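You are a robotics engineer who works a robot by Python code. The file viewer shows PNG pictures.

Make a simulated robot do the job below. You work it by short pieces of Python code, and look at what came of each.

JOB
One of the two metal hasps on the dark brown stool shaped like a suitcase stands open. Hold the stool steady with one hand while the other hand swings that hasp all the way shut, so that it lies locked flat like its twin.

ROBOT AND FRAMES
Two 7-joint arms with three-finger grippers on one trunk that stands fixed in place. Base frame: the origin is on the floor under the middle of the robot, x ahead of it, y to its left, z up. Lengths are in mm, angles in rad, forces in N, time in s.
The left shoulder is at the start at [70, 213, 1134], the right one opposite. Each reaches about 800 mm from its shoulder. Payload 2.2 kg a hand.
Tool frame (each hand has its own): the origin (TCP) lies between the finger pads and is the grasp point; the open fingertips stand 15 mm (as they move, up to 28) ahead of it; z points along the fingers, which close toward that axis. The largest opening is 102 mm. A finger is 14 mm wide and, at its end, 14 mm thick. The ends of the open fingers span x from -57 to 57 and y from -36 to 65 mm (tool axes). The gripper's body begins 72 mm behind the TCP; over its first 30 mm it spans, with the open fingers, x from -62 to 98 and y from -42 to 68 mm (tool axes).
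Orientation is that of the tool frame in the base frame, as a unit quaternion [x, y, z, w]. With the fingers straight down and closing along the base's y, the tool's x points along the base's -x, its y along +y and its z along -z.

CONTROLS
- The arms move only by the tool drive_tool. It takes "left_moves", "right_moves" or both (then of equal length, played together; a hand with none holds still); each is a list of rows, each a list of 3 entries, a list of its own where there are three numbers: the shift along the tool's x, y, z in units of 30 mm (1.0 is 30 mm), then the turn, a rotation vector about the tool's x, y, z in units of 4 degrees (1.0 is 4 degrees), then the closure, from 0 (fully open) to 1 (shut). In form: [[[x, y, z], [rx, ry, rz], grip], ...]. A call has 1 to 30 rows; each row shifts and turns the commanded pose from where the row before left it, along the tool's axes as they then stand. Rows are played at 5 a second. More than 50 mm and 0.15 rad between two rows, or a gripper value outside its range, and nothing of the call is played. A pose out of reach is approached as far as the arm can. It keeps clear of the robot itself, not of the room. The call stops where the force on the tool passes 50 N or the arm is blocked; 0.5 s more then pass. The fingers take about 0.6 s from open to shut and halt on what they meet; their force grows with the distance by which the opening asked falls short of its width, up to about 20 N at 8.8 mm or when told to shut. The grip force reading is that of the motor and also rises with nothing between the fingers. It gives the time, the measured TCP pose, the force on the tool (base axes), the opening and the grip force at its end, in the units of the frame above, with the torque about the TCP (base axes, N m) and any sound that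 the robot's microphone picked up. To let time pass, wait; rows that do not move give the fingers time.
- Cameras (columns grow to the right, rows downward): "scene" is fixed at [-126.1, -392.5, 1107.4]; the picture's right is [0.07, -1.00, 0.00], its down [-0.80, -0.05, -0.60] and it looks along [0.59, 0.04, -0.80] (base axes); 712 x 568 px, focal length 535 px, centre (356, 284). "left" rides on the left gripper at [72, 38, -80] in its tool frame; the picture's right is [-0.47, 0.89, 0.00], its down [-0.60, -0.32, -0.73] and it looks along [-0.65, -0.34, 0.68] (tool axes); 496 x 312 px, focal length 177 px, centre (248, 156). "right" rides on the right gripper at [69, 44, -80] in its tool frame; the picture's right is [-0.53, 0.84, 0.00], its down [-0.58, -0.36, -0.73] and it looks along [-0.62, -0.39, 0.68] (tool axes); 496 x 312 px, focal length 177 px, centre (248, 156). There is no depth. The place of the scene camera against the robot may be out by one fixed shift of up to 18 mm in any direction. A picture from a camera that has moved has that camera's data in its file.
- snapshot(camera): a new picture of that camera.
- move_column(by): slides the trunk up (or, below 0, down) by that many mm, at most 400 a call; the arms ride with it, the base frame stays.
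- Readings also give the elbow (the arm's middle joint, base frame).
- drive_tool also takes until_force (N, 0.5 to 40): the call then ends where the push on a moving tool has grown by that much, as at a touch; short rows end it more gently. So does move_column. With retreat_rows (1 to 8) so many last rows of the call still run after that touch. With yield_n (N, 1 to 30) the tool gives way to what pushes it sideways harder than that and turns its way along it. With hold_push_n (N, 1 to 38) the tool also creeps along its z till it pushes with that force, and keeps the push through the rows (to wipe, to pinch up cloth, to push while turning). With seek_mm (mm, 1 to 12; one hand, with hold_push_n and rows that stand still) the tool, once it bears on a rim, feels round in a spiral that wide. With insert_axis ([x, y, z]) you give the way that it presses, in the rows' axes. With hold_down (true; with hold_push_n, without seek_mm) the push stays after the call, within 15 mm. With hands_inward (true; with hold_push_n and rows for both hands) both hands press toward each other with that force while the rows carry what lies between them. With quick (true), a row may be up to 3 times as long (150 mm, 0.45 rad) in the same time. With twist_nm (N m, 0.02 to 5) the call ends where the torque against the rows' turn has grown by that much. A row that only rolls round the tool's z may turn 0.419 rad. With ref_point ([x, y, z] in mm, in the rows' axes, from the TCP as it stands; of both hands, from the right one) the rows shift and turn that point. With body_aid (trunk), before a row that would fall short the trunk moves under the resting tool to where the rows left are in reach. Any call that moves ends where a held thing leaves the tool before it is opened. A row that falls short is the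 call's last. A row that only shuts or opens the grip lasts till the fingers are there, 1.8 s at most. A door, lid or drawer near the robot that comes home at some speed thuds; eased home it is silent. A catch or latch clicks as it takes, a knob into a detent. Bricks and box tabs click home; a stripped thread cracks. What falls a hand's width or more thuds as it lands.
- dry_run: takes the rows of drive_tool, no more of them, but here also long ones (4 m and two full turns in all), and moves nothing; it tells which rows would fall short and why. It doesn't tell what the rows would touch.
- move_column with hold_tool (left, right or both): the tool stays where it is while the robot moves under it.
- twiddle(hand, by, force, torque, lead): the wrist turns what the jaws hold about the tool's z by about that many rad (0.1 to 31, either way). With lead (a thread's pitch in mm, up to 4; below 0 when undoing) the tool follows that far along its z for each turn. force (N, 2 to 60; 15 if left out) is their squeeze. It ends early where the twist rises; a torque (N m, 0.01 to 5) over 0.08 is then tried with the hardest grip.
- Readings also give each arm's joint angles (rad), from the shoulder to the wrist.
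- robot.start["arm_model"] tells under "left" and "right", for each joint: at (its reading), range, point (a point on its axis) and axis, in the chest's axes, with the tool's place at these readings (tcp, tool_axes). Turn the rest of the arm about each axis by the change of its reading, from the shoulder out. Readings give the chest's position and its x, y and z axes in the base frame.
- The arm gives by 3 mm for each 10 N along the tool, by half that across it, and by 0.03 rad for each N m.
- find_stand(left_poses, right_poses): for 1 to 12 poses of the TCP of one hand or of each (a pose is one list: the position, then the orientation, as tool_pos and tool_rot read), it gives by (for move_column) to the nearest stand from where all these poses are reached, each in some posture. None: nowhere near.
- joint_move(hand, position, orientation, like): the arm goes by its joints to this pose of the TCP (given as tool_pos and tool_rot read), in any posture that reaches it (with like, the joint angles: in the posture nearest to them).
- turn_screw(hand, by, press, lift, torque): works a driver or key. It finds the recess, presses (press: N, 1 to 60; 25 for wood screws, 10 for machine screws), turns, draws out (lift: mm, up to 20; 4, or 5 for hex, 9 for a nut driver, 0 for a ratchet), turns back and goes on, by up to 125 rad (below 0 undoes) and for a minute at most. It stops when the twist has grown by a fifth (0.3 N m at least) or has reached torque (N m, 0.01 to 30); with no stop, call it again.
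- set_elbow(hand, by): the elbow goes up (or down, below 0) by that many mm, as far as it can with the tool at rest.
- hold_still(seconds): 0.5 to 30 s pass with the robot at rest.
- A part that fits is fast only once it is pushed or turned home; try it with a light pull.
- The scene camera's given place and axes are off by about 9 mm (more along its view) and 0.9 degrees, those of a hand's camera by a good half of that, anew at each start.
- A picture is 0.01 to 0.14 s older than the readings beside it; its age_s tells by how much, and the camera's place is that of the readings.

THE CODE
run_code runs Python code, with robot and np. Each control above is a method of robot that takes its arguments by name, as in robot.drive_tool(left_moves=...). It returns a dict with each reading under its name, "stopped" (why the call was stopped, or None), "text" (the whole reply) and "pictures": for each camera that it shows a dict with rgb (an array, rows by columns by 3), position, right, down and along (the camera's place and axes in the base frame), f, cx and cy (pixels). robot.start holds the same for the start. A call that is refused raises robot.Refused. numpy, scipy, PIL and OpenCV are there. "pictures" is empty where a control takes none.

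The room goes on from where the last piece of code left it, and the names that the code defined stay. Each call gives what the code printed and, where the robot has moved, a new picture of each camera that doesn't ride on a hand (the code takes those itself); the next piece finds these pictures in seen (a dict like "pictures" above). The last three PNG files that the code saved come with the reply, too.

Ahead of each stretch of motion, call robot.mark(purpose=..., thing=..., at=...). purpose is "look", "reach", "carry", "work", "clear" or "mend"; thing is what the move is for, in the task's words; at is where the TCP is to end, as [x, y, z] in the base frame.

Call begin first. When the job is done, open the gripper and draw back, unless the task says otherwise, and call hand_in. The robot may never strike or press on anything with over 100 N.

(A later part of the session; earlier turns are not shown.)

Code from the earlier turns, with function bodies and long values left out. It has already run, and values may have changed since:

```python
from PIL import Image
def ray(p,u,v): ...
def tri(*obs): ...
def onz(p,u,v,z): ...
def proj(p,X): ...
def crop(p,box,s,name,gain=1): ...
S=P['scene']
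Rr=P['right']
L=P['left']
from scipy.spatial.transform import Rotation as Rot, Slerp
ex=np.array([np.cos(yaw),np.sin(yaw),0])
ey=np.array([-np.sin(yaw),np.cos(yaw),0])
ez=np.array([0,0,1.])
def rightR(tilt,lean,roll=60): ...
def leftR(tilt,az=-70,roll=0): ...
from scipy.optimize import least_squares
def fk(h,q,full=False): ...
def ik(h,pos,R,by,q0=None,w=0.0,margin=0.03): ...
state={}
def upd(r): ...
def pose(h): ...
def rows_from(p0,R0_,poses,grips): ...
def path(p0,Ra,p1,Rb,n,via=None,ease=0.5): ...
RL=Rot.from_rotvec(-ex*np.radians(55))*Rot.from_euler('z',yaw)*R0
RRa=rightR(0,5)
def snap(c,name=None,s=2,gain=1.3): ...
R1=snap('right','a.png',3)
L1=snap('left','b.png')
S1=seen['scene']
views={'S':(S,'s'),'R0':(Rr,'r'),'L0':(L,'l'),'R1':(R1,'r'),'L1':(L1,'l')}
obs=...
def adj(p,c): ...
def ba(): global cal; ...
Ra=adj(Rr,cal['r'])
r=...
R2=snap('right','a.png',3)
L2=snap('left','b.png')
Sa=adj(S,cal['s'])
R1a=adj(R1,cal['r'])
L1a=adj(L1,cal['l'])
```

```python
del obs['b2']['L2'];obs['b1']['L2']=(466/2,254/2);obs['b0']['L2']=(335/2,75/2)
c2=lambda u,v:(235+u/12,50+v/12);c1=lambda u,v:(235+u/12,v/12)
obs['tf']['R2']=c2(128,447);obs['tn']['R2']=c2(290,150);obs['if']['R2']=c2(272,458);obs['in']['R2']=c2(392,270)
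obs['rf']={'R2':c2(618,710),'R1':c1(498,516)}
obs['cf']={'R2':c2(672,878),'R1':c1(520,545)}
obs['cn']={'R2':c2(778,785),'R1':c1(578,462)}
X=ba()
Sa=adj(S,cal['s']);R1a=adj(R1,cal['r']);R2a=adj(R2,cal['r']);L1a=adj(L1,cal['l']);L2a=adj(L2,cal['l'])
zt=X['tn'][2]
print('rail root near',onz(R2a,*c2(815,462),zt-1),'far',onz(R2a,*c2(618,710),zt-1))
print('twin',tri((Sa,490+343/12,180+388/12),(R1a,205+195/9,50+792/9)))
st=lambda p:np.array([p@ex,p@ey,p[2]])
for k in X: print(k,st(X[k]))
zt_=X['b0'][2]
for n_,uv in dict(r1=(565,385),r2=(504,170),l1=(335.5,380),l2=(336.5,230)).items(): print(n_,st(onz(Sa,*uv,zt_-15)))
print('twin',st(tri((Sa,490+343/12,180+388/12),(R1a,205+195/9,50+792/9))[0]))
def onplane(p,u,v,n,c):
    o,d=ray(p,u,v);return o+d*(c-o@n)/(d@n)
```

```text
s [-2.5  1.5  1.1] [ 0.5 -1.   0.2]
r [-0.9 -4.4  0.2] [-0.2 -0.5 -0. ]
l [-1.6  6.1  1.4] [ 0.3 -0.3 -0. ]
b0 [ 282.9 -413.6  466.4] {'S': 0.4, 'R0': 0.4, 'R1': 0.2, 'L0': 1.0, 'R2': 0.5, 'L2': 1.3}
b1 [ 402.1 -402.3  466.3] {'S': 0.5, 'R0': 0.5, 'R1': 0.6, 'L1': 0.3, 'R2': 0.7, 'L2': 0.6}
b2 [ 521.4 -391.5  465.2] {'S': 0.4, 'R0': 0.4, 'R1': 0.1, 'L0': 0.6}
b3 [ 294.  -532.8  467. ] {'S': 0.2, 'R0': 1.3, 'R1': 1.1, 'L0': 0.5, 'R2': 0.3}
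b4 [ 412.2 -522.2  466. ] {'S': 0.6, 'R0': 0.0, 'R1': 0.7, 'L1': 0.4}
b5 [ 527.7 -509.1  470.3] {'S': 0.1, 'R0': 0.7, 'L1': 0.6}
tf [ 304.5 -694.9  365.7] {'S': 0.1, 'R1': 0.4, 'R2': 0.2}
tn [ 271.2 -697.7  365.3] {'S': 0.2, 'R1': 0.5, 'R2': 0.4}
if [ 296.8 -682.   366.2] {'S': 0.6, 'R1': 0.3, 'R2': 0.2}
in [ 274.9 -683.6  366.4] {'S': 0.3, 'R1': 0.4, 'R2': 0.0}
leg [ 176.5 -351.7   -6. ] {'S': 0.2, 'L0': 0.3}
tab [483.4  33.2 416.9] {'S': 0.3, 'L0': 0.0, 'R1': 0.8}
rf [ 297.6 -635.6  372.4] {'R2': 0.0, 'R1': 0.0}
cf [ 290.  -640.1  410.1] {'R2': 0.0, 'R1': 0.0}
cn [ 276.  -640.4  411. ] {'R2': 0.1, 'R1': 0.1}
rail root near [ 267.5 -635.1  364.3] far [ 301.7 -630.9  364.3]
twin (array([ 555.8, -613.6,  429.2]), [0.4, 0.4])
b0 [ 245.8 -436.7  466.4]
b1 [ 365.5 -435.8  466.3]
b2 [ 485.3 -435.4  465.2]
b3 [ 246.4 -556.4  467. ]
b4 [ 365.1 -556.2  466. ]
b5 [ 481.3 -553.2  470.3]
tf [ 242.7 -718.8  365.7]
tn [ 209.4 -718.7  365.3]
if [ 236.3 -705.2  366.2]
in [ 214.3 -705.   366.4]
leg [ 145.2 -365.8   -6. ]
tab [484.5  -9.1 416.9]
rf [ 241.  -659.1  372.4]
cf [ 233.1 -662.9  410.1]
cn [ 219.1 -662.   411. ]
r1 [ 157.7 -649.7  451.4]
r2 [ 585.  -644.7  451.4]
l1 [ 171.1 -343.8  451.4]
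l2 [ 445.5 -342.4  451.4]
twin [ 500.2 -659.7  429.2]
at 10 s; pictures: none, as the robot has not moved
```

```python
W=lambda u,v,z:u*ex+v*ey+z*ez
def jac(h,q):
    p,T=fk(h,q);J=np.zeros((6,7))
    for i in range(7):
        d=np.array(q,float);d[i]+=1e-4;p2,T2=fk(h,d)
        J[:3,i]=(p2-p)/1e-4/1000;J[3:,i]=Rot.from_matrix(T2@T.T).as_rotvec()/1e-4*0.3
    return J
def sim(h,q,seq,every=1):
    for i,(p,R,by) in enumerate(seq):
        q,e,pts=ik(h,p,R,by,q)
        if i%every==every-1: print(np.round(p),by,np.round(q,2).tolist(),round(e,1),'elb',pts[3],'wr',pts[5],'smin',round(np.linalg.svd(jac(h,q))[1][-1],3))
    return q
print('check hold');sim('right',[-0.012, 1.295, -0.304, 0.752, 1.679, -1.105, -1.953],[([275,-700,720],RRa,b) for b in (-16,-32,-47)],3)
qn=np.array(state['right_joint angles'])
Rc=rightR(9,10)
def seq(byf):
    s=[([275,-700,495],RRa,int(b)) for b in np.linspace(-272,byf,9)[1:]]
    s+=[(p,R,byf) for p,R in path([275,-700,495],RRa,W(226,-738,357),Rc,8)]
    s+=[(p,R,byf) for p,R in path(W(226,-738,357),Rc,W(224,-675,441),rightR(12,5),8,via=W(226,-717,412))]
    return s
print('as is');sim('right',qn,seq(-490),2)
def swivel(h,q,dz,by):
    q=np.array(q,float);p,T,pts=fk(h,q,True);z1=pts[3][2]+dz
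    for i in range(600):
        N=np.linalg.svd(jac(h,q))[2][-1];z=fk(h,q,True)[2][3][2]
        if abs(z-z1)<2:break
        s=np.sign((fk(h,q+0.01*N,True)[2][3][2]-z)*(z1-z));q=q+0.02*s*N
    return q
for dz in (-80,-120):
    print('elbow',dz);sim('right',swivel('right',qn,dz,-272),seq(-490),2)
```

```text
check hold
[ 275 -700  720] -47 [-0.33, 1.51, -0.25, 0.92, 1.97, -1.03, -1.9] 0.0 elb [  88.5 -514.  1054.8] wr [ 256.4 -701.6  932.7] smin 0.018
as is
[ 275 -700  495] -326 [-0.23, 1.77, -0.64, 1.04, 2.36, -0.94, -1.98] 0.0 elb [ 102.1 -512.4  844.4] wr [ 256.4 -701.6  707.7] smin 0.039
[ 275 -700  495] -381 [-0.12, 1.91, -0.76, 1.1, 2.46, -0.99, -2.0] 0.0 elb [ 100.1 -504.6  830.5] wr [ 256.4 -701.6  707.7] smin 0.055
[ 275 -700  495] -435 [-0.05, 2.01, -0.8, 1.11, 2.5, -1.08, -2.01] 0.0 elb [  95.9 -495.1  807.2] wr [ 256.4 -701.6  707.7] smin 0.063
[ 275 -700  495] -490 [-0.02, 2.09, -0.78, 1.09, 2.53, -1.19, -2.02] 0.0 elb [  93.1 -484.9  776.2] wr [ 256.4 -701.6  707.7] smin 0.064
[ 278. -703.  467.] -490 [-0.05, 2.01, -0.75, 1.03, 2.53, -1.19, -2.04] 0.0 elb [  96.8 -494.3  754. ] wr [ 256.2 -711.9  679.2] smin 0.056
[ 282. -708.  426.] -490 [-0.14, 1.88, -0.64, 0.91, 2.51, -1.21, -2.09] 0.0 elb [ 103.5 -505.8  715.7] wr [ 256.  -726.8  637. ] smin 0.039
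[ 287. -712.  385.] -490 [-0.5, 1.74, -0.25, 0.73, 2.48, -1.26, -2.16] 0.0 elb [ 116.2 -511.6  670.5] wr [ 255.9 -741.8  594.3] smin 0.015
[ 289. -715.  357.] -490 [-1.12, 1.8, 0.06, 0.56, 2.83, -1.26, -2.32] 1.3 elb [ 144.8 -506.9  648.2] wr [ 255.2 -750.2  565. ] smin 0.015
[ 289. -709.  382.] -490 [-0.84, 1.8, -0.13, 0.62, 2.73, -1.3, -2.26] 0.0 elb [ 138.1 -507.6  667.1] wr [ 259.5 -747.8  590.4] smin 0.017
[ 288. -695.  412.] -490 [-0.48, 1.88, -0.48, 0.79, 2.72, -1.29, -2.19] 0.0 elb [ 128.9 -504.7  702.5] wr [ 263.7 -735.7  620.1] smin 0.029
[ 285. -672.  432.] -490 [-0.3, 1.98, -0.68, 0.97, 2.76, -1.25, -2.15] 0.0 elb [ 122.2 -496.8  737.2] wr [ 266.5 -716.2  640.5] smin 0.049
[ 282. -653.  441.] -490 [-0.23, 2.06, -0.76, 1.1, 2.78, -1.21, -2.12] 0.0 elb [ 117.9 -489.5  759.1] wr [ 267.7 -698.7  649. ] smin 0.063
elbow -80
[ 275 -700  495] -326 [-0.33, 1.2, 0.61, 1.04, 1.2, -1.54, -1.84] 0.0 elb [  62.  -500.4  711.5] wr [ 256.4 -701.6  707.7] smin 0.051
[ 275 -700  495] -381 [-0.38, 1.24, 0.77, 1.1, 1.19, -1.68, -1.82] 0.0 elb [  60.1 -505.3  672.7] wr [ 256.4 -701.6  707.7] smin 0.059
[ 275 -700  495] -435 [-0.38, 1.3, 0.88, 1.11, 1.18, -1.81, -1.81] 0.0 elb [  64.9 -509.9  637.6] wr [ 256.4 -701.6  707.7] smin 0.064
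[ 275 -700  495] -490 [-0.36, 1.39, 0.95, 1.08, 1.18, -1.92, -1.81] 0.0 elb [  74.2 -514.1  608. ] wr [ 256.4 -701.6  707.7] smin 0.065
[ 278. -703.  467.] -490 [-0.36, 1.38, 0.87, 1.03, 1.24, -1.84, -1.84] 0.0 elb [  74.2 -513.5  603. ] wr [ 256.2 -711.9  679.2] smin 0.055
[ 282. -708.  426.] -490 [-0.33, 1.39, 0.69, 0.91, 1.36, -1.71, -1.9] 0.0 elb [  79.  -513.1  601.2] wr [ 256.  -726.8  637. ] smin 0.036
[ 287. -712.  385.] -490 [-0.01, 1.39, 0.26, 0.73, 1.46, -1.61, -2.01] 0.0 elb [  97.4 -511.1  595.5] wr [ 255.9 -741.8  594.3] smin 0.016
[ 289. -715.  357.] -490 [0.39, 1.3, 0.02, 0.52, 1.31, -1.62, -2.14] 0.0 elb [ 126.4 -504.4  581.9] wr [ 255.9 -751.9  564.7] smin 0.015
[ 289. -709.  382.] -490 [0.28, 1.35, 0.09, 0.62, 1.36, -1.67, -2.07] 0.0 elb [ 115.  -508.2  591.1] wr [ 259.5 -747.9  590.4] smin 0.016
[ 288. -695.  412.] -490 [0.03, 1.37, 0.36, 0.79, 1.37, -1.77, -1.95] 0.0 elb [  98.6 -511.   595.8] wr [ 263.7 -735.7  620.1] smin 0.02
[ 285. -672.  432.] -490 [-0.11, 1.32, 0.63, 0.97, 1.28, -1.9, -1.84] 0.0 elb [  86.8 -509.6  583. ] wr [ 266.5 -716.2  640.5] smin 0.04
[ 282. -653.  441.] -490 [-0.19, 1.28, 0.75, 1.1, 1.27, -1.98, -1.76] 0.0 elb [  77.7 -507.8  573.2] wr [ 267.7 -698.7  649. ] smin 0.057
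elbow -120
[ 275 -700  495] -326 [-0.03, 1.03, 0.73, 1.04, 0.81, -1.73, -1.97] 0.0 elb [  87.5 -481.9  668.9] wr [ 256.4 -701.6  707.7] smin 0.066
[ 275 -700  495] -381 [-0.03, 1.1, 0.78, 1.1, 0.84, -1.86, -1.93] 0.0 elb [  87.4 -491.2  633.7] wr [ 256.4 -701.6  707.7] smin 0.068
[ 275 -700  495] -435 [0.01, 1.19, 0.79, 1.11, 0.87, -1.96, -1.91] 0.0 elb [  90.8 -500.6  605.2] wr [ 256.4 -701.6  707.7] smin 0.064
[ 275 -700  495] -490 [-0.13, 1.35, 0.83, 1.08, 1.07, -1.98, -1.84] 0.0 elb [  83.1 -512.2  596.3] wr [ 256.4 -701.6  707.7] smin 0.057
[ 278. -703.  467.] -490 [-0.12, 1.33, 0.77, 1.03, 1.1, -1.91, -1.87] 0.0 elb [  83.8 -510.9  588.7] wr [ 256.2 -711.9  679.2] smin 0.05
[ 282. -708.  426.] -490 [-0.06, 1.31, 0.63, 0.91, 1.16, -1.81, -1.93] 0.0 elb [  89.2 -509.1  581.4] wr [ 256.  -726.8  637. ] smin 0.037
[ 287. -712.  385.] -490 [0.14, 1.29, 0.4, 0.73, 1.18, -1.72, -2.04] 0.0 elb [ 106.1 -506.2  575.2] wr [ 255.9 -741.8  594.3] smin 0.025
[ 289. -715.  357.] -490 [0.41, 1.25, 0.21, 0.52, 1.11, -1.67, -2.16] 0.0 elb [ 131.  -501.6  573.7] wr [ 255.9 -751.9  564.7] smin 0.017
[ 289. -709.  382.] -490 [0.33, 1.28, 0.27, 0.62, 1.14, -1.74, -2.09] 0.0 elb [ 121.6 -504.6  578.7] wr [ 259.5 -747.9  590.4] smin 0.02
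[ 288. -695.  412.] -490 [0.17, 1.3, 0.44, 0.79, 1.15, -1.85, -1.98] 0.0 elb [ 107.8 -506.9  579.4] wr [ 263.7 -735.7  620.1] smin 0.027
[ 285. -672.  432.] -490 [0.05, 1.26, 0.63, 0.97, 1.12, -1.98, -1.87] 0.0 elb [  96.8 -505.6  568.9] wr [ 266.5 -716.2  640.5] smin 0.044
[ 282. -653.  441.] -490 [-0.19, 1.28, 0.75, 1.1, 1.27, -1.98, -1.76] 0.0 elb [  77.7 -507.8  573.2] wr [ 267.7 -698.7  649. ] smin 0.057
at 10 s; pictures: none, as the robot has not moved
```

```python
for byf,Rc in ((-550,rightR(9,10)),(-550,rightR(9,16)),(-590,rightR(9,16))):
    print('as is',byf);sim('right',qn,seq(byf),4)
ql=np.array(state['left_joint angles'])
for byf in (-550,):
    s=[([335,-281,486],RL,int(b)) for b in np.linspace(-272,byf,9)[1:]]+[(W(305,-363,453),RL,byf)]*2
    sim('left',ql,s,2)
```

```text
as is -550
[ 275 -700  495] -411 [-0.06, 1.96, -0.79, 1.11, 2.47, -1.04, -2.0] 0.0 elb [  96.4 -499.9  817.5] wr [ 256.4 -701.6  707.7] smin 0.06
[ 275 -700  495] -550 [-0.02, 2.16, -0.73, 1.0, 2.55, -1.35, -2.03] 0.0 elb [  94.1 -475.2  734.4] wr [ 256.4 -701.6  707.7] smin 0.06
[ 282. -708.  426.] -550 [-0.1, 1.98, -0.65, 0.89, 2.55, -1.32, -2.09] 0.0 elb [ 103.5 -497.1  684.7] wr [ 256.  -726.8  637. ] smin 0.044
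[ 289. -715.  357.] -550 [-0.61, 1.8, -0.19, 0.62, 2.6, -1.37, -2.22] 0.0 elb [ 128.8 -508.5  618.7] wr [ 255.9 -751.9  564.7] smin 0.016
[ 288. -695.  412.] -550 [-0.25, 1.92, -0.51, 0.78, 2.59, -1.43, -2.12] 0.0 elb [ 116.8 -501.6  664.5] wr [ 263.7 -735.7  620.1] smin 0.032
[ 282. -653.  441.] -550 [-0.04, 2.08, -0.72, 1.07, 2.62, -1.38, -2.02] 0.0 elb [  97.  -486.2  712.7] wr [ 267.7 -698.7  649. ] smin 0.062
as is -550
[ 275 -700  495] -411 [-0.06, 1.96, -0.79, 1.11, 2.47, -1.04, -2.0] 0.0 elb [  96.4 -499.9  817.5] wr [ 256.4 -701.6  707.7] smin 0.06
[ 275 -700  495] -550 [-0.02, 2.16, -0.73, 1.0, 2.55, -1.35, -2.03] 0.0 elb [  94.1 -475.2  734.4] wr [ 256.4 -701.6  707.7] smin 0.06
[ 282. -708.  426.] -550 [-0.01, 1.97, -0.72, 0.91, 2.56, -1.29, -2.11] 0.0 elb [  93.  -498.1  684.7] wr [ 245.1 -727.8  635.3] smin 0.046
[ 289. -715.  357.] -550 [-0.18, 1.73, -0.44, 0.69, 2.49, -1.34, -2.22] 0.0 elb [ 101.9 -513.2  613.1] wr [ 234.4 -753.8  559.7] smin 0.015
[ 288. -695.  412.] -550 [-0.09, 1.88, -0.56, 0.81, 2.52, -1.42, -2.11] 0.0 elb [ 101.5 -504.9  659.9] wr [ 252.8 -736.7  618.4] smin 0.032
[ 282. -653.  441.] -550 [0.01, 2.05, -0.7, 1.07, 2.55, -1.4, -1.98] 0.0 elb [  90.3 -489.9  706. ] wr [ 267.7 -698.7  649. ] smin 0.06
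as is -590
[ 275 -700  495] -431 [-0.04, 1.99, -0.8, 1.12, 2.48, -1.08, -2.0] 0.0 elb [  94.  -496.7  807.5] wr [ 256.4 -701.6  707.7] smin 0.062
[ 275 -700  495] -590 [-0.05, 2.19, -0.67, 0.9, 2.56, -1.46, -2.05] 0.0 elb [  99.9 -469.7  702.6] wr [ 256.4 -701.6  707.7] smin 0.055
[ 282. -708.  426.] -590 [-0.03, 2.02, -0.68, 0.86, 2.58, -1.39, -2.11] 0.0 elb [  95.6 -492.4  659.1] wr [ 245.1 -727.8  635.3] smin 0.045
[ 289. -715.  357.] -590 [-0.15, 1.81, -0.52, 0.69, 2.57, -1.39, -2.22] 0.0 elb [ 103.4 -509.5  598.2] wr [ 234.4 -753.8  559.7] smin 0.021
[ 288. -695.  412.] -590 [-0.13, 1.95, -0.55, 0.77, 2.58, -1.5, -2.12] 0.0 elb [ 106.7 -498.8  638.5] wr [ 252.8 -736.7  618.4] smin 0.034
[ 282. -653.  441.] -590 [-0.01, 2.11, -0.67, 1.02, 2.59, -1.49, -1.99] 0.0 elb [  93.8 -481.9  682.1] wr [ 267.7 -698.7  649. ] smin 0.06
[ 335 -281  486] -341 [0.57, -0.11, -1.2, 1.6, 0.68, -0.93, 1.37] 0.0 elb [237.9 153.9 548. ] wr [ 319.7 -106.8  608.5] smin 0.1
[ 335 -281  486] -411 [0.65, -0.15, -1.14, 1.72, 0.69, -1.11, 1.48] 0.0 elb [258.2 142.2 496.5] wr [ 319.7 -106.8  608.5] smin 0.114
[ 335 -281  486] -480 [0.76, -0.22, -1.06, 1.79, 0.73, -1.27, 1.57] 0.0 elb [279.9 123.7 454.8] wr [ 319.7 -106.8  608.5] smin 0.124
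[ 335 -281  486] -550 [0.9, -0.3, -0.97, 1.8, 0.8, -1.41, 1.64] 0.0 elb [300.2 101.1 422.1] wr [ 319.7 -106.8  608.5] smin 0.13
[ 335. -335.  453.] -550 [0.94, -0.37, -1.1, 1.58, 0.78, -1.21, 1.64] 0.0 elb [297.4  80.  434.7] wr [ 320.2 -160.8  575.5] smin 0.114
at 10 s; pictures: none, as the robot has not moved
```

```python
robot.mark(purpose='reach',thing='the stool (left hand) and its open hasp (right hand)',at=[275,-700,495])
r=upd(robot.move_column(by=-290,hold_tool='both'));print(r['text'])
```

```text
t: 14.3
left_tool_pos: [335.6, -281.6, 485.8]
left_tool_rot: [-0.039, 0.887, -0.46, 0.022]
left_ft_force: [0.2, 0.9, 0.2]
left_torque: [0.0, 0.0, -0.01]
left_finger_gap: 100.0
left_gripper_force: 0.0
left_joint angles: [0.915, -0.318, -0.946, 1.798, 0.799, -1.436, 1.646]
left_elbow: [303.7, 95.5, 417.4]
right_tool_pos: [274.2, -700.6, 495.0]
right_tool_rot: [-0.538, 0.842, -0.019, 0.038]
right_ft_force: [0.4, -0.4, -0.1]
right_torque: [0.0, 0.0, 0.02]
right_finger_gap: 0.0
right_gripper_force: 20.1
right_joint angles: [-0.091, 2.206, -0.771, 0.969, 2.67, -1.349, -2.094]
right_elbow: [104.5, -468.5, 730.1]
trunk travel left (down, up): [-109.0, 831.0]
chest position: [-0.4, -0.5, 573.4]
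chest axes: [[1.0, 0.0, -0.0001], [0.0, 1.0, 0.0001], [0.0001, -0.0001, 1.0]]
at 14 s; pictures: scene
```

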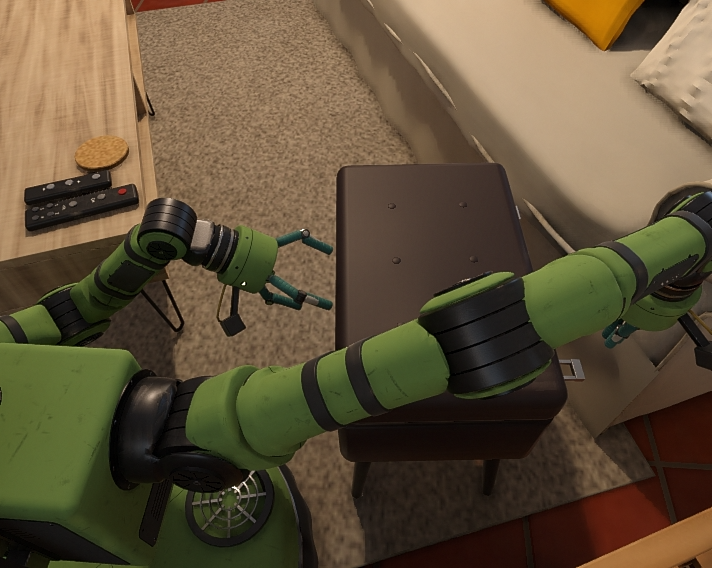

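```python
print('seam',[st(onplane(L2a,u/2,v/2,ey,-346)) for u,v in ((570,0),(612,150),(676,380))])
Rc=rightR(9,15)
pl,Rl=pose('left');pr,Rr_=pose('right');n=8
lm=rows_from(pl,Rl,path(pl,Rl,W(307,-346,465),RL,n),0)
rm=rows_from(pr,Rr_,path(pr,Rr_,W(224,-743,412),Rc,n),1)
t=robot.dry_run(left_moves=lm,right_moves=rm)['text'];print(t)
assert 'every row' in t
robot.mark(purpose='reach',thing='the stool, to hold it steady',at=[float(x) for x in W(307,-360,456)])
r=upd(robot.drive_tool(left_moves=lm,right_moves=rm));print(r['text'])
if r['stopped'] is None and np.linalg.norm(r['left_ft_force'])<3:
    pl,Rl=pose('left')
    lm=rows_from(pl,Rl,path(pl,Rl,W(307,-370,459),RL,10,ease=0),0)
    r=upd(robot.drive_tool(left_moves=lm,until_force=2.5));print(r['text'])
    print(st(pose('left')[0]))
R3=snap('right','a.png',3);L3=snap('left','b.png')
```

```text
seam [array([ 266.5, -346. ,  399.1]), array([ 324.8, -346. ,  399.5]), array([ 541. , -346. ,  401.3])]
every row is in reach
t: 16.5
left_tool_pos: [335.7, -316.8, 463.7]
left_tool_rot: [-0.041, 0.886, -0.462, 0.017]
left_ft_force: [0.1, 0.2, -0.4]
left_torque: [0.01, 0.02, 0.01]
left_finger_gap: 100.0
left_gripper_force: 0.1
left_joint angles: [1.107, -0.281, -1.15, 1.651, 0.906, -1.168, 1.78]
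left_elbow: [328.5, 101.5, 453.8]
right_tool_pos: [288.1, -720.4, 412.0]
right_tool_rot: [-0.538, 0.83, 0.005, 0.15]
right_ft_force: [-0.2, -0.1, -1.2]
right_torque: [-0.02, 0.01, 0.0]
right_finger_gap: 0.0
right_gripper_force: 19.9
right_joint angles: [-0.195, 1.805, -0.325, 0.604, 2.436, -1.499, -2.185]
right_elbow: [110.6, -507.3, 624.4]
left joints allow a turn about the tool's z of: [6.109, -0.524]
right joints allow a turn about the tool's z of: [5.236, -0.873]
trunk travel left (down, up): [-109.0, 831.0]
chest position: [0.1, -0.9, 570.8]
chest axes: [[1.0, 0.0, 0.0], [0.0, 1.0, 0.0], [0.0, 0.0, 1.0]]
t: 18.5
left_tool_pos: [336.5, -330.6, 462.6]
left_tool_rot: [-0.039, 0.886, -0.461, 0.021]
left_ft_force: [0.0, 1.0, -0.5]
left_torque: [0.06, 0.02, -0.02]
left_finger_gap: 100.0
left_gripper_force: 0.0
left_joint angles: [1.114, -0.321, -1.157, 1.593, 0.895, -1.148, 1.763]
left_elbow: [323.3, 91.7, 459.7]
right_tool_pos: [288.1, -720.4, 412.2]
right_tool_rot: [-0.539, 0.829, 0.006, 0.15]
right_ft_force: [-0.1, -0.1, 0.7]
right_torque: [-0.01, 0.0, 0.02]
right_finger_gap: 0.0
right_gripper_force: 20.3
right_joint angles: [-0.194, 1.805, -0.326, 0.604, 2.436, -1.499, -2.183]
right_elbow: [110.6, -507.3, 624.4]
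left joints allow a turn about the tool's z of: [5.061, -0.349]
trunk travel left (down, up): [-109.0, 831.0]
chest position: [0.1, -0.9, 570.7]
chest axes: [[1.0, 0.0, 0.0], [0.0, 1.0, 0.0], [0.0, 0.0, 1.0]]
stopped in row 8 (left hand): the force on the tool changed by as much as was asked; the commanded pose now lies on the row's line, as far along as the tool got
[ 306.4 -358.7  462.6]
at 18 s; pictures: scene, a.png, b.png
```

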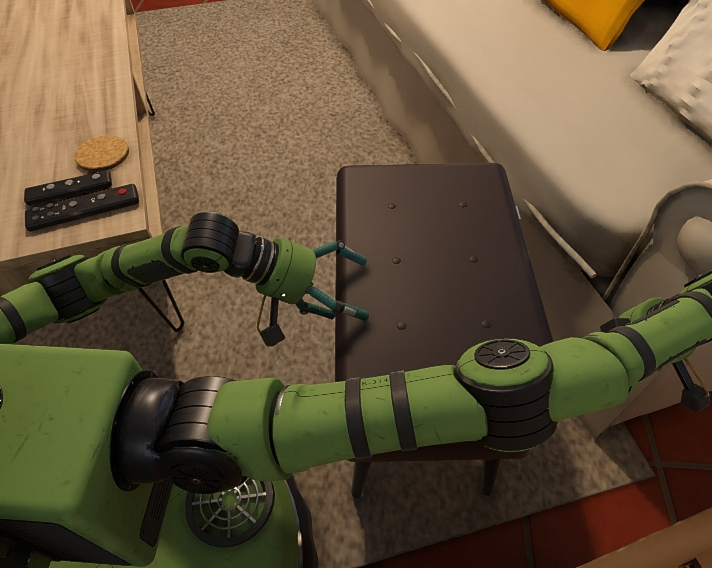

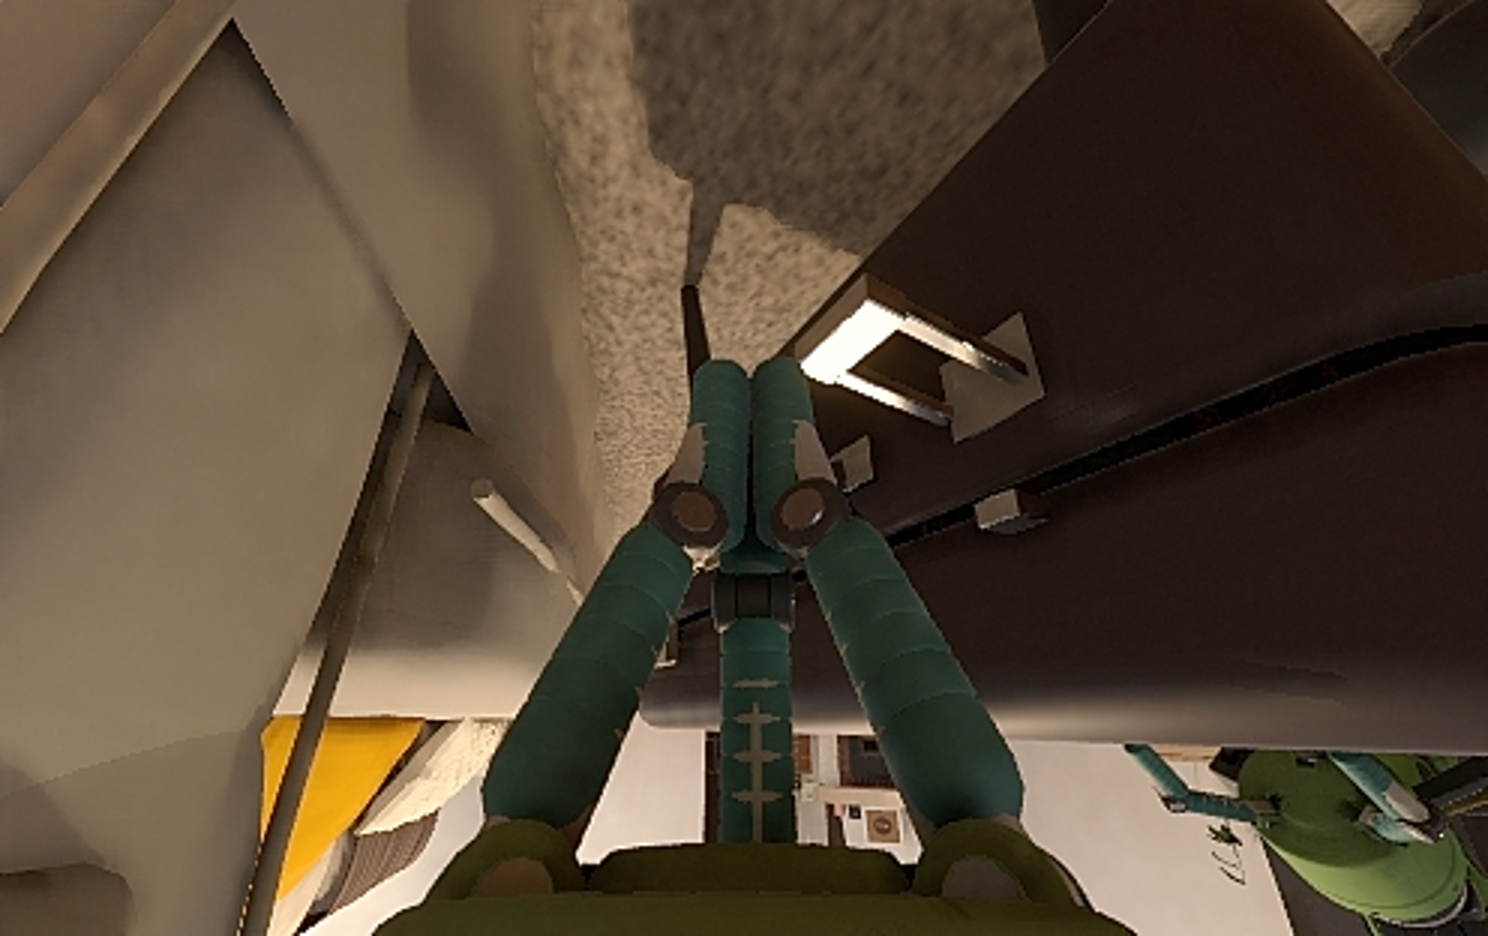

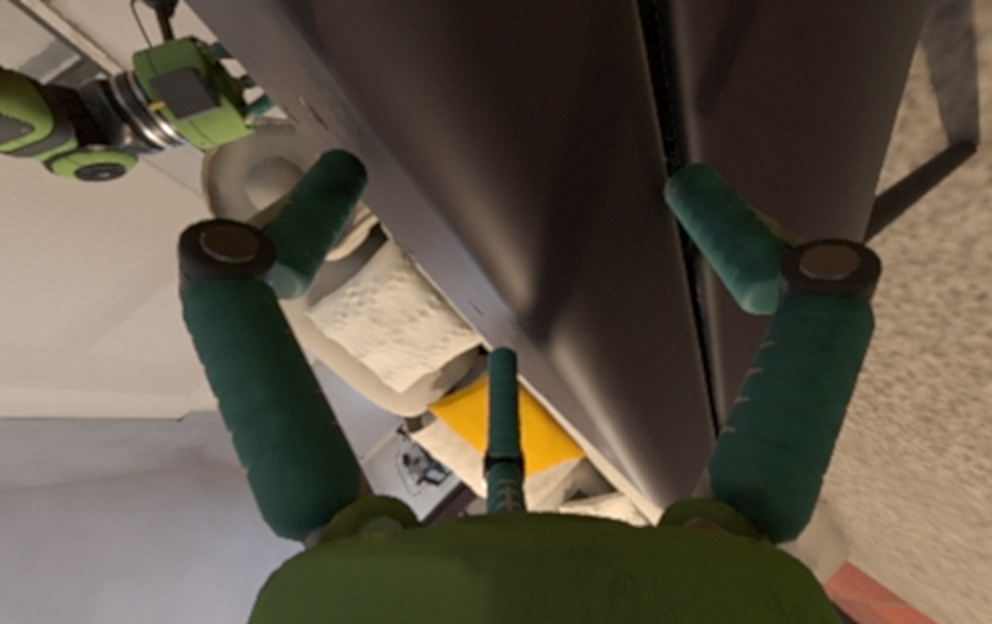

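```python
pl,Rl=pose('left')
d=Rl.inv().apply(W(0,-0.05,-1));d/=np.linalg.norm(d)
robot.mark(purpose='work',thing='the stool, holding it steady',at=[float(x) for x in W(306.5,-359,455)])
r=upd(robot.drive_tool(left_moves=[[[0,0,0],[0,0,0],0]]*6,hold_push_n=12,insert_axis=[float(x) for x in d],hold_down=True));print(r['text'])
crop(R3,(255,80,365,190),10,'a.png',1.5)
L4=snap('left','b.png')
```

```text
t: 19.9
left_tool_pos: [336.6, -329.1, 459.0]
left_tool_rot: [-0.041, 0.884, -0.465, 0.022]
left_ft_force: [0.0, 2.4, 13.0]
left_mean force: [0.73, 1.93, 9.42]
left_still pressing with: 12
left_torque: [0.11, 0.12, 0.08]
left_finger_gap: 100.0
left_gripper_force: 0.3
left_joint angles: [1.098, -0.314, -1.162, 1.597, 0.885, -1.136, 1.763]
left_elbow: [323.5, 96.9, 455.1]
right_tool_pos: [287.4, -719.6, 413.9]
right_tool_rot: [-0.539, 0.829, 0.005, 0.15]
right_ft_force: [-0.1, -0.2, 0.4]
right_mean force: [-0.01, 0.12, 0.05]
right_torque: [-0.01, -0.02, -0.01]
right_finger_gap: 0.0
right_gripper_force: 19.6
right_joint angles: [-0.195, 1.805, -0.326, 0.606, 2.436, -1.499, -2.185]
right_elbow: [106.5, -507.7, 626.7]
left joints allow a turn about the tool's z of: [4.887, -0.349]
trunk travel left (down, up): [-109.0, 831.0]
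chest position: [-0.3, -0.4, 570.7]
chest axes: [[1.0, 0.0, 0.0009], [0.0, 1.0, -0.0011], [-0.0009, 0.0011, 1.0]]
at 20 s; pictures: scene, a.png, b.png
```

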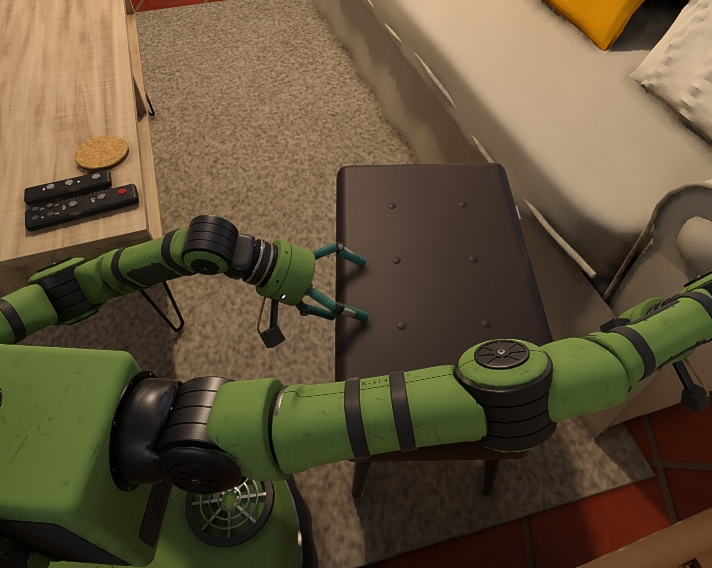

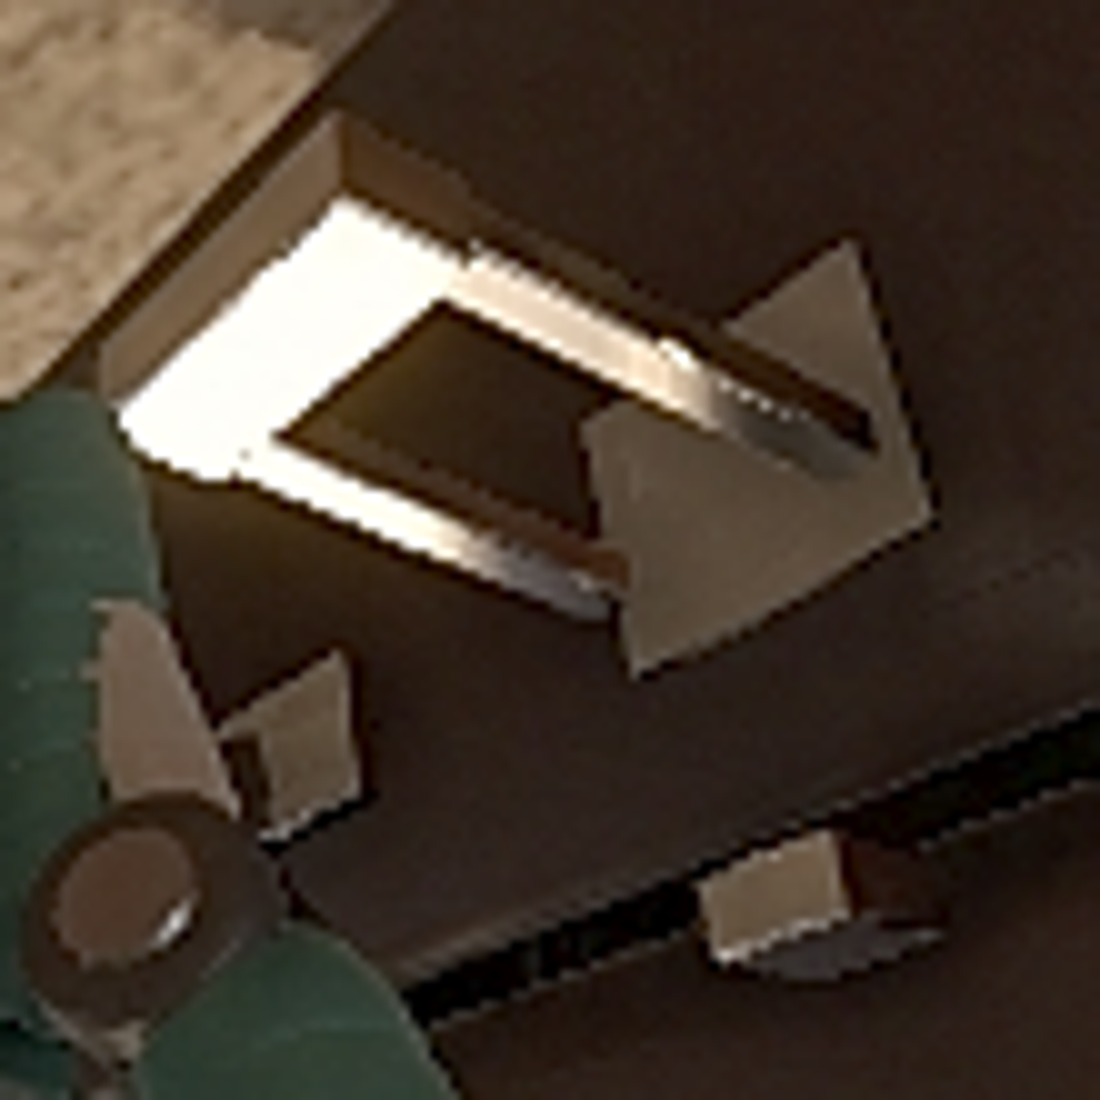

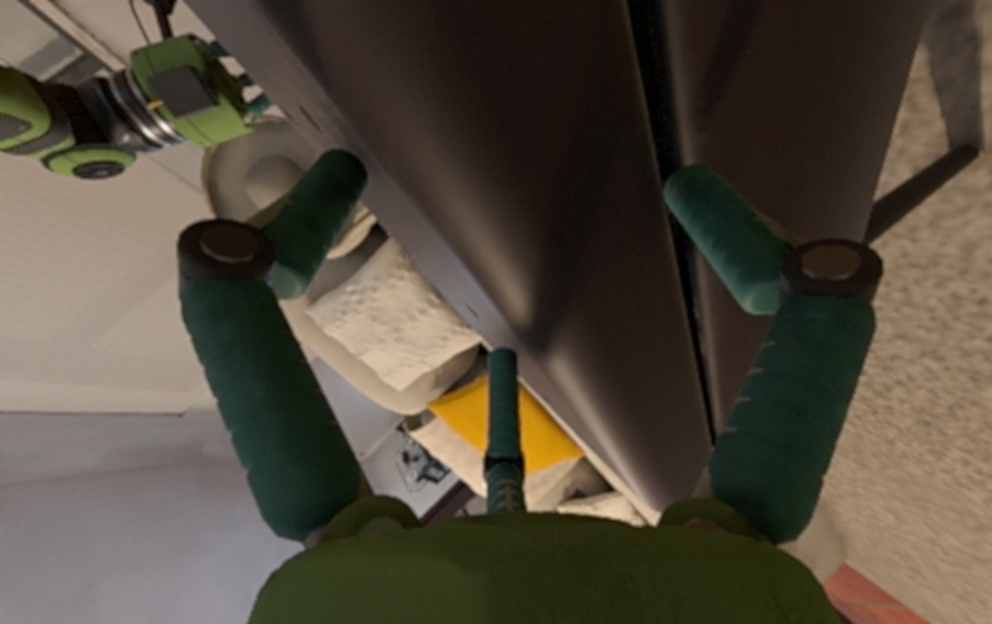

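```python
views['R3']=(R3,'r');c3=lambda u,v:(255+u/10,80+v/10)
obs['tn']['R3']=c3(342,195);obs['if']['R3']=c3(272,437);obs['in']['R3']=c3(440,297)
obs['cf']['R3']=c3(720,963);obs['cn']['R3']=c3(852,915)
obs['tnb']={'R3':c3(338,112),'R2':c2(303,118)}
obs['p1']={'R3':c3(852,238),'R2':c2(822,347)}
obs['p2']={'R3':c3(935,520),'R2':c2(869,512)}
obs['p3']={'R3':c3(636,680),'R2':c2(656,758)}
obs['p4']={'R3':c3(582,425),'R2':c2(625,592)}
obs['rn']={'R3':c3(882,455),'R2':c2(815,464)}
obs['cb']={'R3':c3(832,828),'R2':c2(758,728)}
obs['cl']={'R3':c3(945,935),'R2':c2(865,835)}
del obs['rf']
X=ba()
for k in X: print(k,st(X[k]))
R3a=adj(R3,cal['r'])
print('twin top',st(onplane(R3a,668/3,666/3,ex,490)),st(onplane(R3a,658/3,662/3,ex,505)))
# fingertips in tool frame check
pr,Rr_=np.array([288.1,-720.4,412.2]),Rot.from_quat([-0.539, 0.829, 0.006, 0.15])
import cv2
im=cv2.resize(R3['rgb'],None,fx=4,fy=4,interpolation=cv2.INTER_CUBIC)
for a in (90,330):
  for zt,col in ((28,(255,0,0)),(20,(255,255,0)),(0,(0,0,255))):
    for b in range(0,360,20):
        q=np.array([8.1*np.cos(np.radians(a))+7*np.cos(np.radians(b)),8.1*np.sin(np.radians(a))+7*np.sin(np.radians(b)),zt])
        uv=proj(R3a,pr+Rr_.apply(q))*4;cv2.circle(im,(int(uv[0]),int(uv[1])),2,col,-1)
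Image.fromarray(im[300:900,700:1500]).save('a.png')
```

```text
s [-2.   2.   0.8] [ 0.5 -1.   0.2]
r [-1.3 -3.7 -1.1] [-0.3 -0.5 -0.1]
l [-3.   6.8  1.2] [ 0.3 -0.3 -0. ]
b0 [ 282.7 -414.1  467.9] {'S': 0.4, 'R0': 0.4, 'R1': 0.3, 'L0': 1.0, 'R2': 0.4, 'L2': 1.3}
b1 [ 401.9 -402.7  467.9] {'S': 0.6, 'R0': 0.5, 'R1': 0.5, 'L1': 0.3, 'R2': 0.8, 'L2': 0.6}
b2 [ 521.  -392.   467.1] {'S': 0.4, 'R0': 0.3, 'R1': 0.2, 'L0': 0.7}
b3 [ 293.8 -533.1  468.5] {'S': 0.2, 'R0': 1.2, 'R1': 1.0, 'L0': 0.5, 'R2': 0.4}
b4 [ 412.1 -522.6  467.6] {'S': 0.6, 'R0': 0.1, 'R1': 0.6, 'L1': 0.4}
b5 [ 527.6 -509.5  471.9] {'S': 0.1, 'R0': 0.6, 'L1': 0.7}
tf [ 304.9 -695.3  366.4] {'S': 0.1, 'R1': 0.4, 'R2': 0.2}
tn [ 271.9 -698.2  365.8] {'S': 0.3, 'R1': 0.7, 'R2': 0.2, 'R3': 0.4}
if [ 297.2 -682.2  366.9] {'S': 0.5, 'R1': 0.3, 'R2': 0.3, 'R3': 0.2}
in [ 275.4 -684.   366.8] {'S': 0.3, 'R1': 0.4, 'R2': 0.2, 'R3': 0.1}
leg [ 176.9 -352.2   -2.8] {'S': 0.2, 'L0': 0.3}
tab [482.5  31.7 419.4] {'S': 0.3, 'L0': 0.0, 'R1': 0.9}
cf [ 290.  -640.3  411.3] {'R2': 0.1, 'R1': 0.2, 'R3': 0.2}
cn [ 277.  -640.2  410.7] {'R2': 0.4, 'R1': 0.3, 'R3': 0.4}
tnb [ 272.8 -696.4  355.7] {'R3': 0.2, 'R2': 0.4}
p1 [ 265.7 -632.1  342.4] {'R3': 0.2, 'R2': 0.3}
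p2 [ 265.4 -632.6  375.2] {'R3': 0.2, 'R2': 0.3}
p3 [ 299.4 -629.2  375.4] {'R3': 0.1, 'R2': 0.2}
p4 [ 300.3 -628.7  342.2] {'R3': 0.0, 'R2': 0.0}
rn [ 266.2 -637.7  369.8] {'R3': 0.0, 'R2': 0.0}
cb [ 276.9 -640.8  403. ] {'R3': 0.0, 'R2': 0.0}
cl [ 276.  -628.9  410.7] {'R3': 0.3, 'R2': 0.4}
b0 [ 245.5 -437.1  467.9]
b1 [ 365.3 -436.2  467.9]
b2 [ 484.8 -435.9  467.1]
b3 [ 246.3 -556.7  468.5]
b4 [ 364.9 -556.6  467.6]
b5 [ 481.2 -553.6  471.9]
tf [ 243.1 -719.2  366.4]
tn [ 210.  -719.3  365.8]
if [ 236.6 -705.5  366.9]
in [ 214.7 -705.4  366.8]
leg [ 145.5 -366.3   -2.8]
tab [483.5 -10.5 419.4]
cf [ 233.1 -663.1  411.3]
cn [ 220.1 -661.9  410.7]
tnb [ 211.1 -717.6  355.7]
p1 [ 209.6 -652.9  342.4]
p2 [ 209.3 -653.3  375.2]
p3 [ 243.4 -652.9  375.4]
p4 [ 244.3 -652.5  342.2]
rn [ 209.6 -658.4  369.8]
cb [ 220.  -662.5  403. ]
cl [ 220.1 -650.5  410.7]
twin top [ 490.  -661.7  429.9] [ 505.  -663.5  426.2]
at 20 s; pictures: a.png
```

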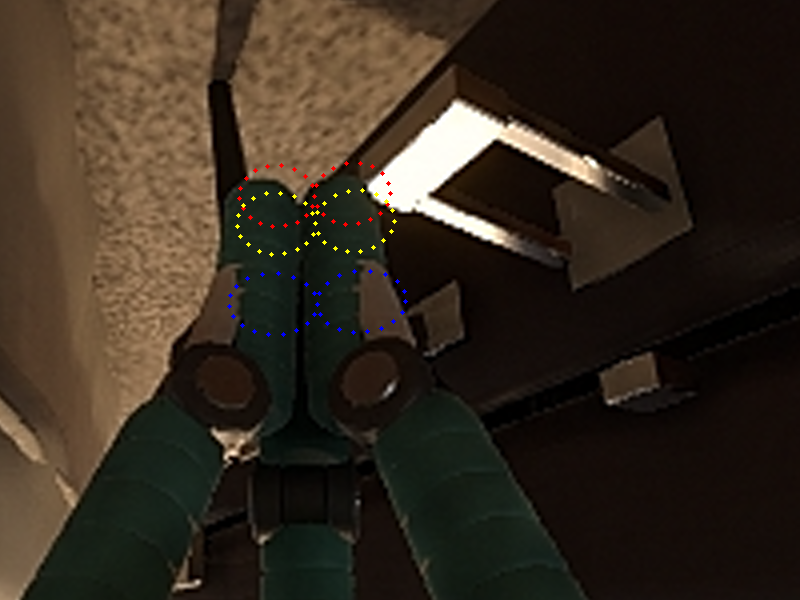

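```python
pr,Rr_=pose('right')
Rc=rightR(10,15)
ps=path(pr,Rr_,W(226,-736,355),Rc,6,via=W(225,-742,380))
rm=rows_from(pr,Rr_,ps,1)
t=robot.dry_run(right_moves=rm)['text'];print(t);assert 'every row' in t
robot.mark(purpose='reach',thing='the open hasp',at=[float(x) for x in W(226,-729,357)])
r=upd(robot.drive_tool(right_moves=rm));print(r['text']);print(st(pose('right')[0]))
R4=snap('right')
if r['stopped'] is None and np.linalg.norm(r['right_ft_force'])<3:
    pr,Rr_=pose('right')
    rm=rows_from(pr,Rr_,path(pr,Rr_,W(226,-722,359),Rr_,10,ease=0),1)
    r=upd(robot.drive_tool(right_moves=rm,until_force=2.5));print(r['text']);print(st(pose('right')[0]))
R5=snap('right','a.png',3);crop(R5,(200,90,380,250),6,'b.png',1.5)
```

```text
every row is in reach
t: 22.4
left_tool_pos: [336.6, -329.1, 459.0]
left_tool_rot: [-0.041, 0.884, -0.465, 0.022]
left_ft_force: [1.4, 2.9, 12.1]
left_still pressing with: 12
left_torque: [0.08, 0.17, 0.06]
left_finger_gap: 100.0
left_gripper_force: 0.4
left_joint angles: [1.098, -0.314, -1.162, 1.597, 0.885, -1.136, 1.763]
left_elbow: [323.5, 96.9, 455.1]
right_tool_pos: [290.6, -714.8, 353.7]
right_tool_rot: [-0.539, 0.827, 0.015, 0.156]
right_ft_force: [-0.2, -0.9, -0.8]
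right_torque: [0.02, 0.01, 0.02]
right_finger_gap: 0.0
right_gripper_force: 19.6
right_joint angles: [-0.302, 1.707, -0.223, 0.634, 2.398, -1.414, -2.194]
right_elbow: [107.4, -513.5, 593.8]
right joints allow a turn about the tool's z of: [5.236, -0.873]
trunk travel left (down, up): [-109.0, 831.0]
chest position: [-0.3, -0.4, 570.7]
chest axes: [[1.0, 0.0, 0.0009], [0.0, 1.0, -0.0011], [-0.0009, 0.0011, 1.0]]
[ 227.2 -737.4  353.7]
t: 24.4
left_tool_pos: [336.6, -329.1, 459.0]
left_tool_rot: [-0.041, 0.884, -0.465, 0.022]
left_ft_force: [0.5, 2.3, 12.0]
left_still pressing with: 12
left_torque: [0.08, 0.17, 0.06]
left_finger_gap: 100.0
left_gripper_force: 0.6
left_joint angles: [1.096, -0.314, -1.164, 1.599, 0.883, -1.134, 1.763]
left_elbow: [323.5, 96.9, 455.1]
right_tool_pos: [290.5, -706.9, 356.1]
right_tool_rot: [-0.539, 0.827, 0.015, 0.156]
right_ft_force: [0.0, -1.7, -0.3]
right_torque: [0.03, -0.02, -0.03]
right_finger_gap: 0.0
right_gripper_force: 19.9
right_joint angles: [0.003, 1.737, -0.545, 0.745, 2.412, -1.368, -2.157]
right_elbow: [91.5, -513.2, 608.6]
right joints allow a turn about the tool's z of: [5.236, -0.873]
trunk travel left (down, up): [-109.0, 831.0]
chest position: [-0.2, 0.3, 571.8]
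chest axes: [[1.0, 0.0, 0.0009], [0.0, 1.0, -0.001], [-0.0009, 0.001, 1.0]]
stopped in row 8 (right hand): the force on the tool changed by as much as was asked; the commanded pose now lies on the row's line, as far along as the tool got
[ 227.8 -729.5  356.1]
at 24 s; pictures: scene, a.png, b.png
```

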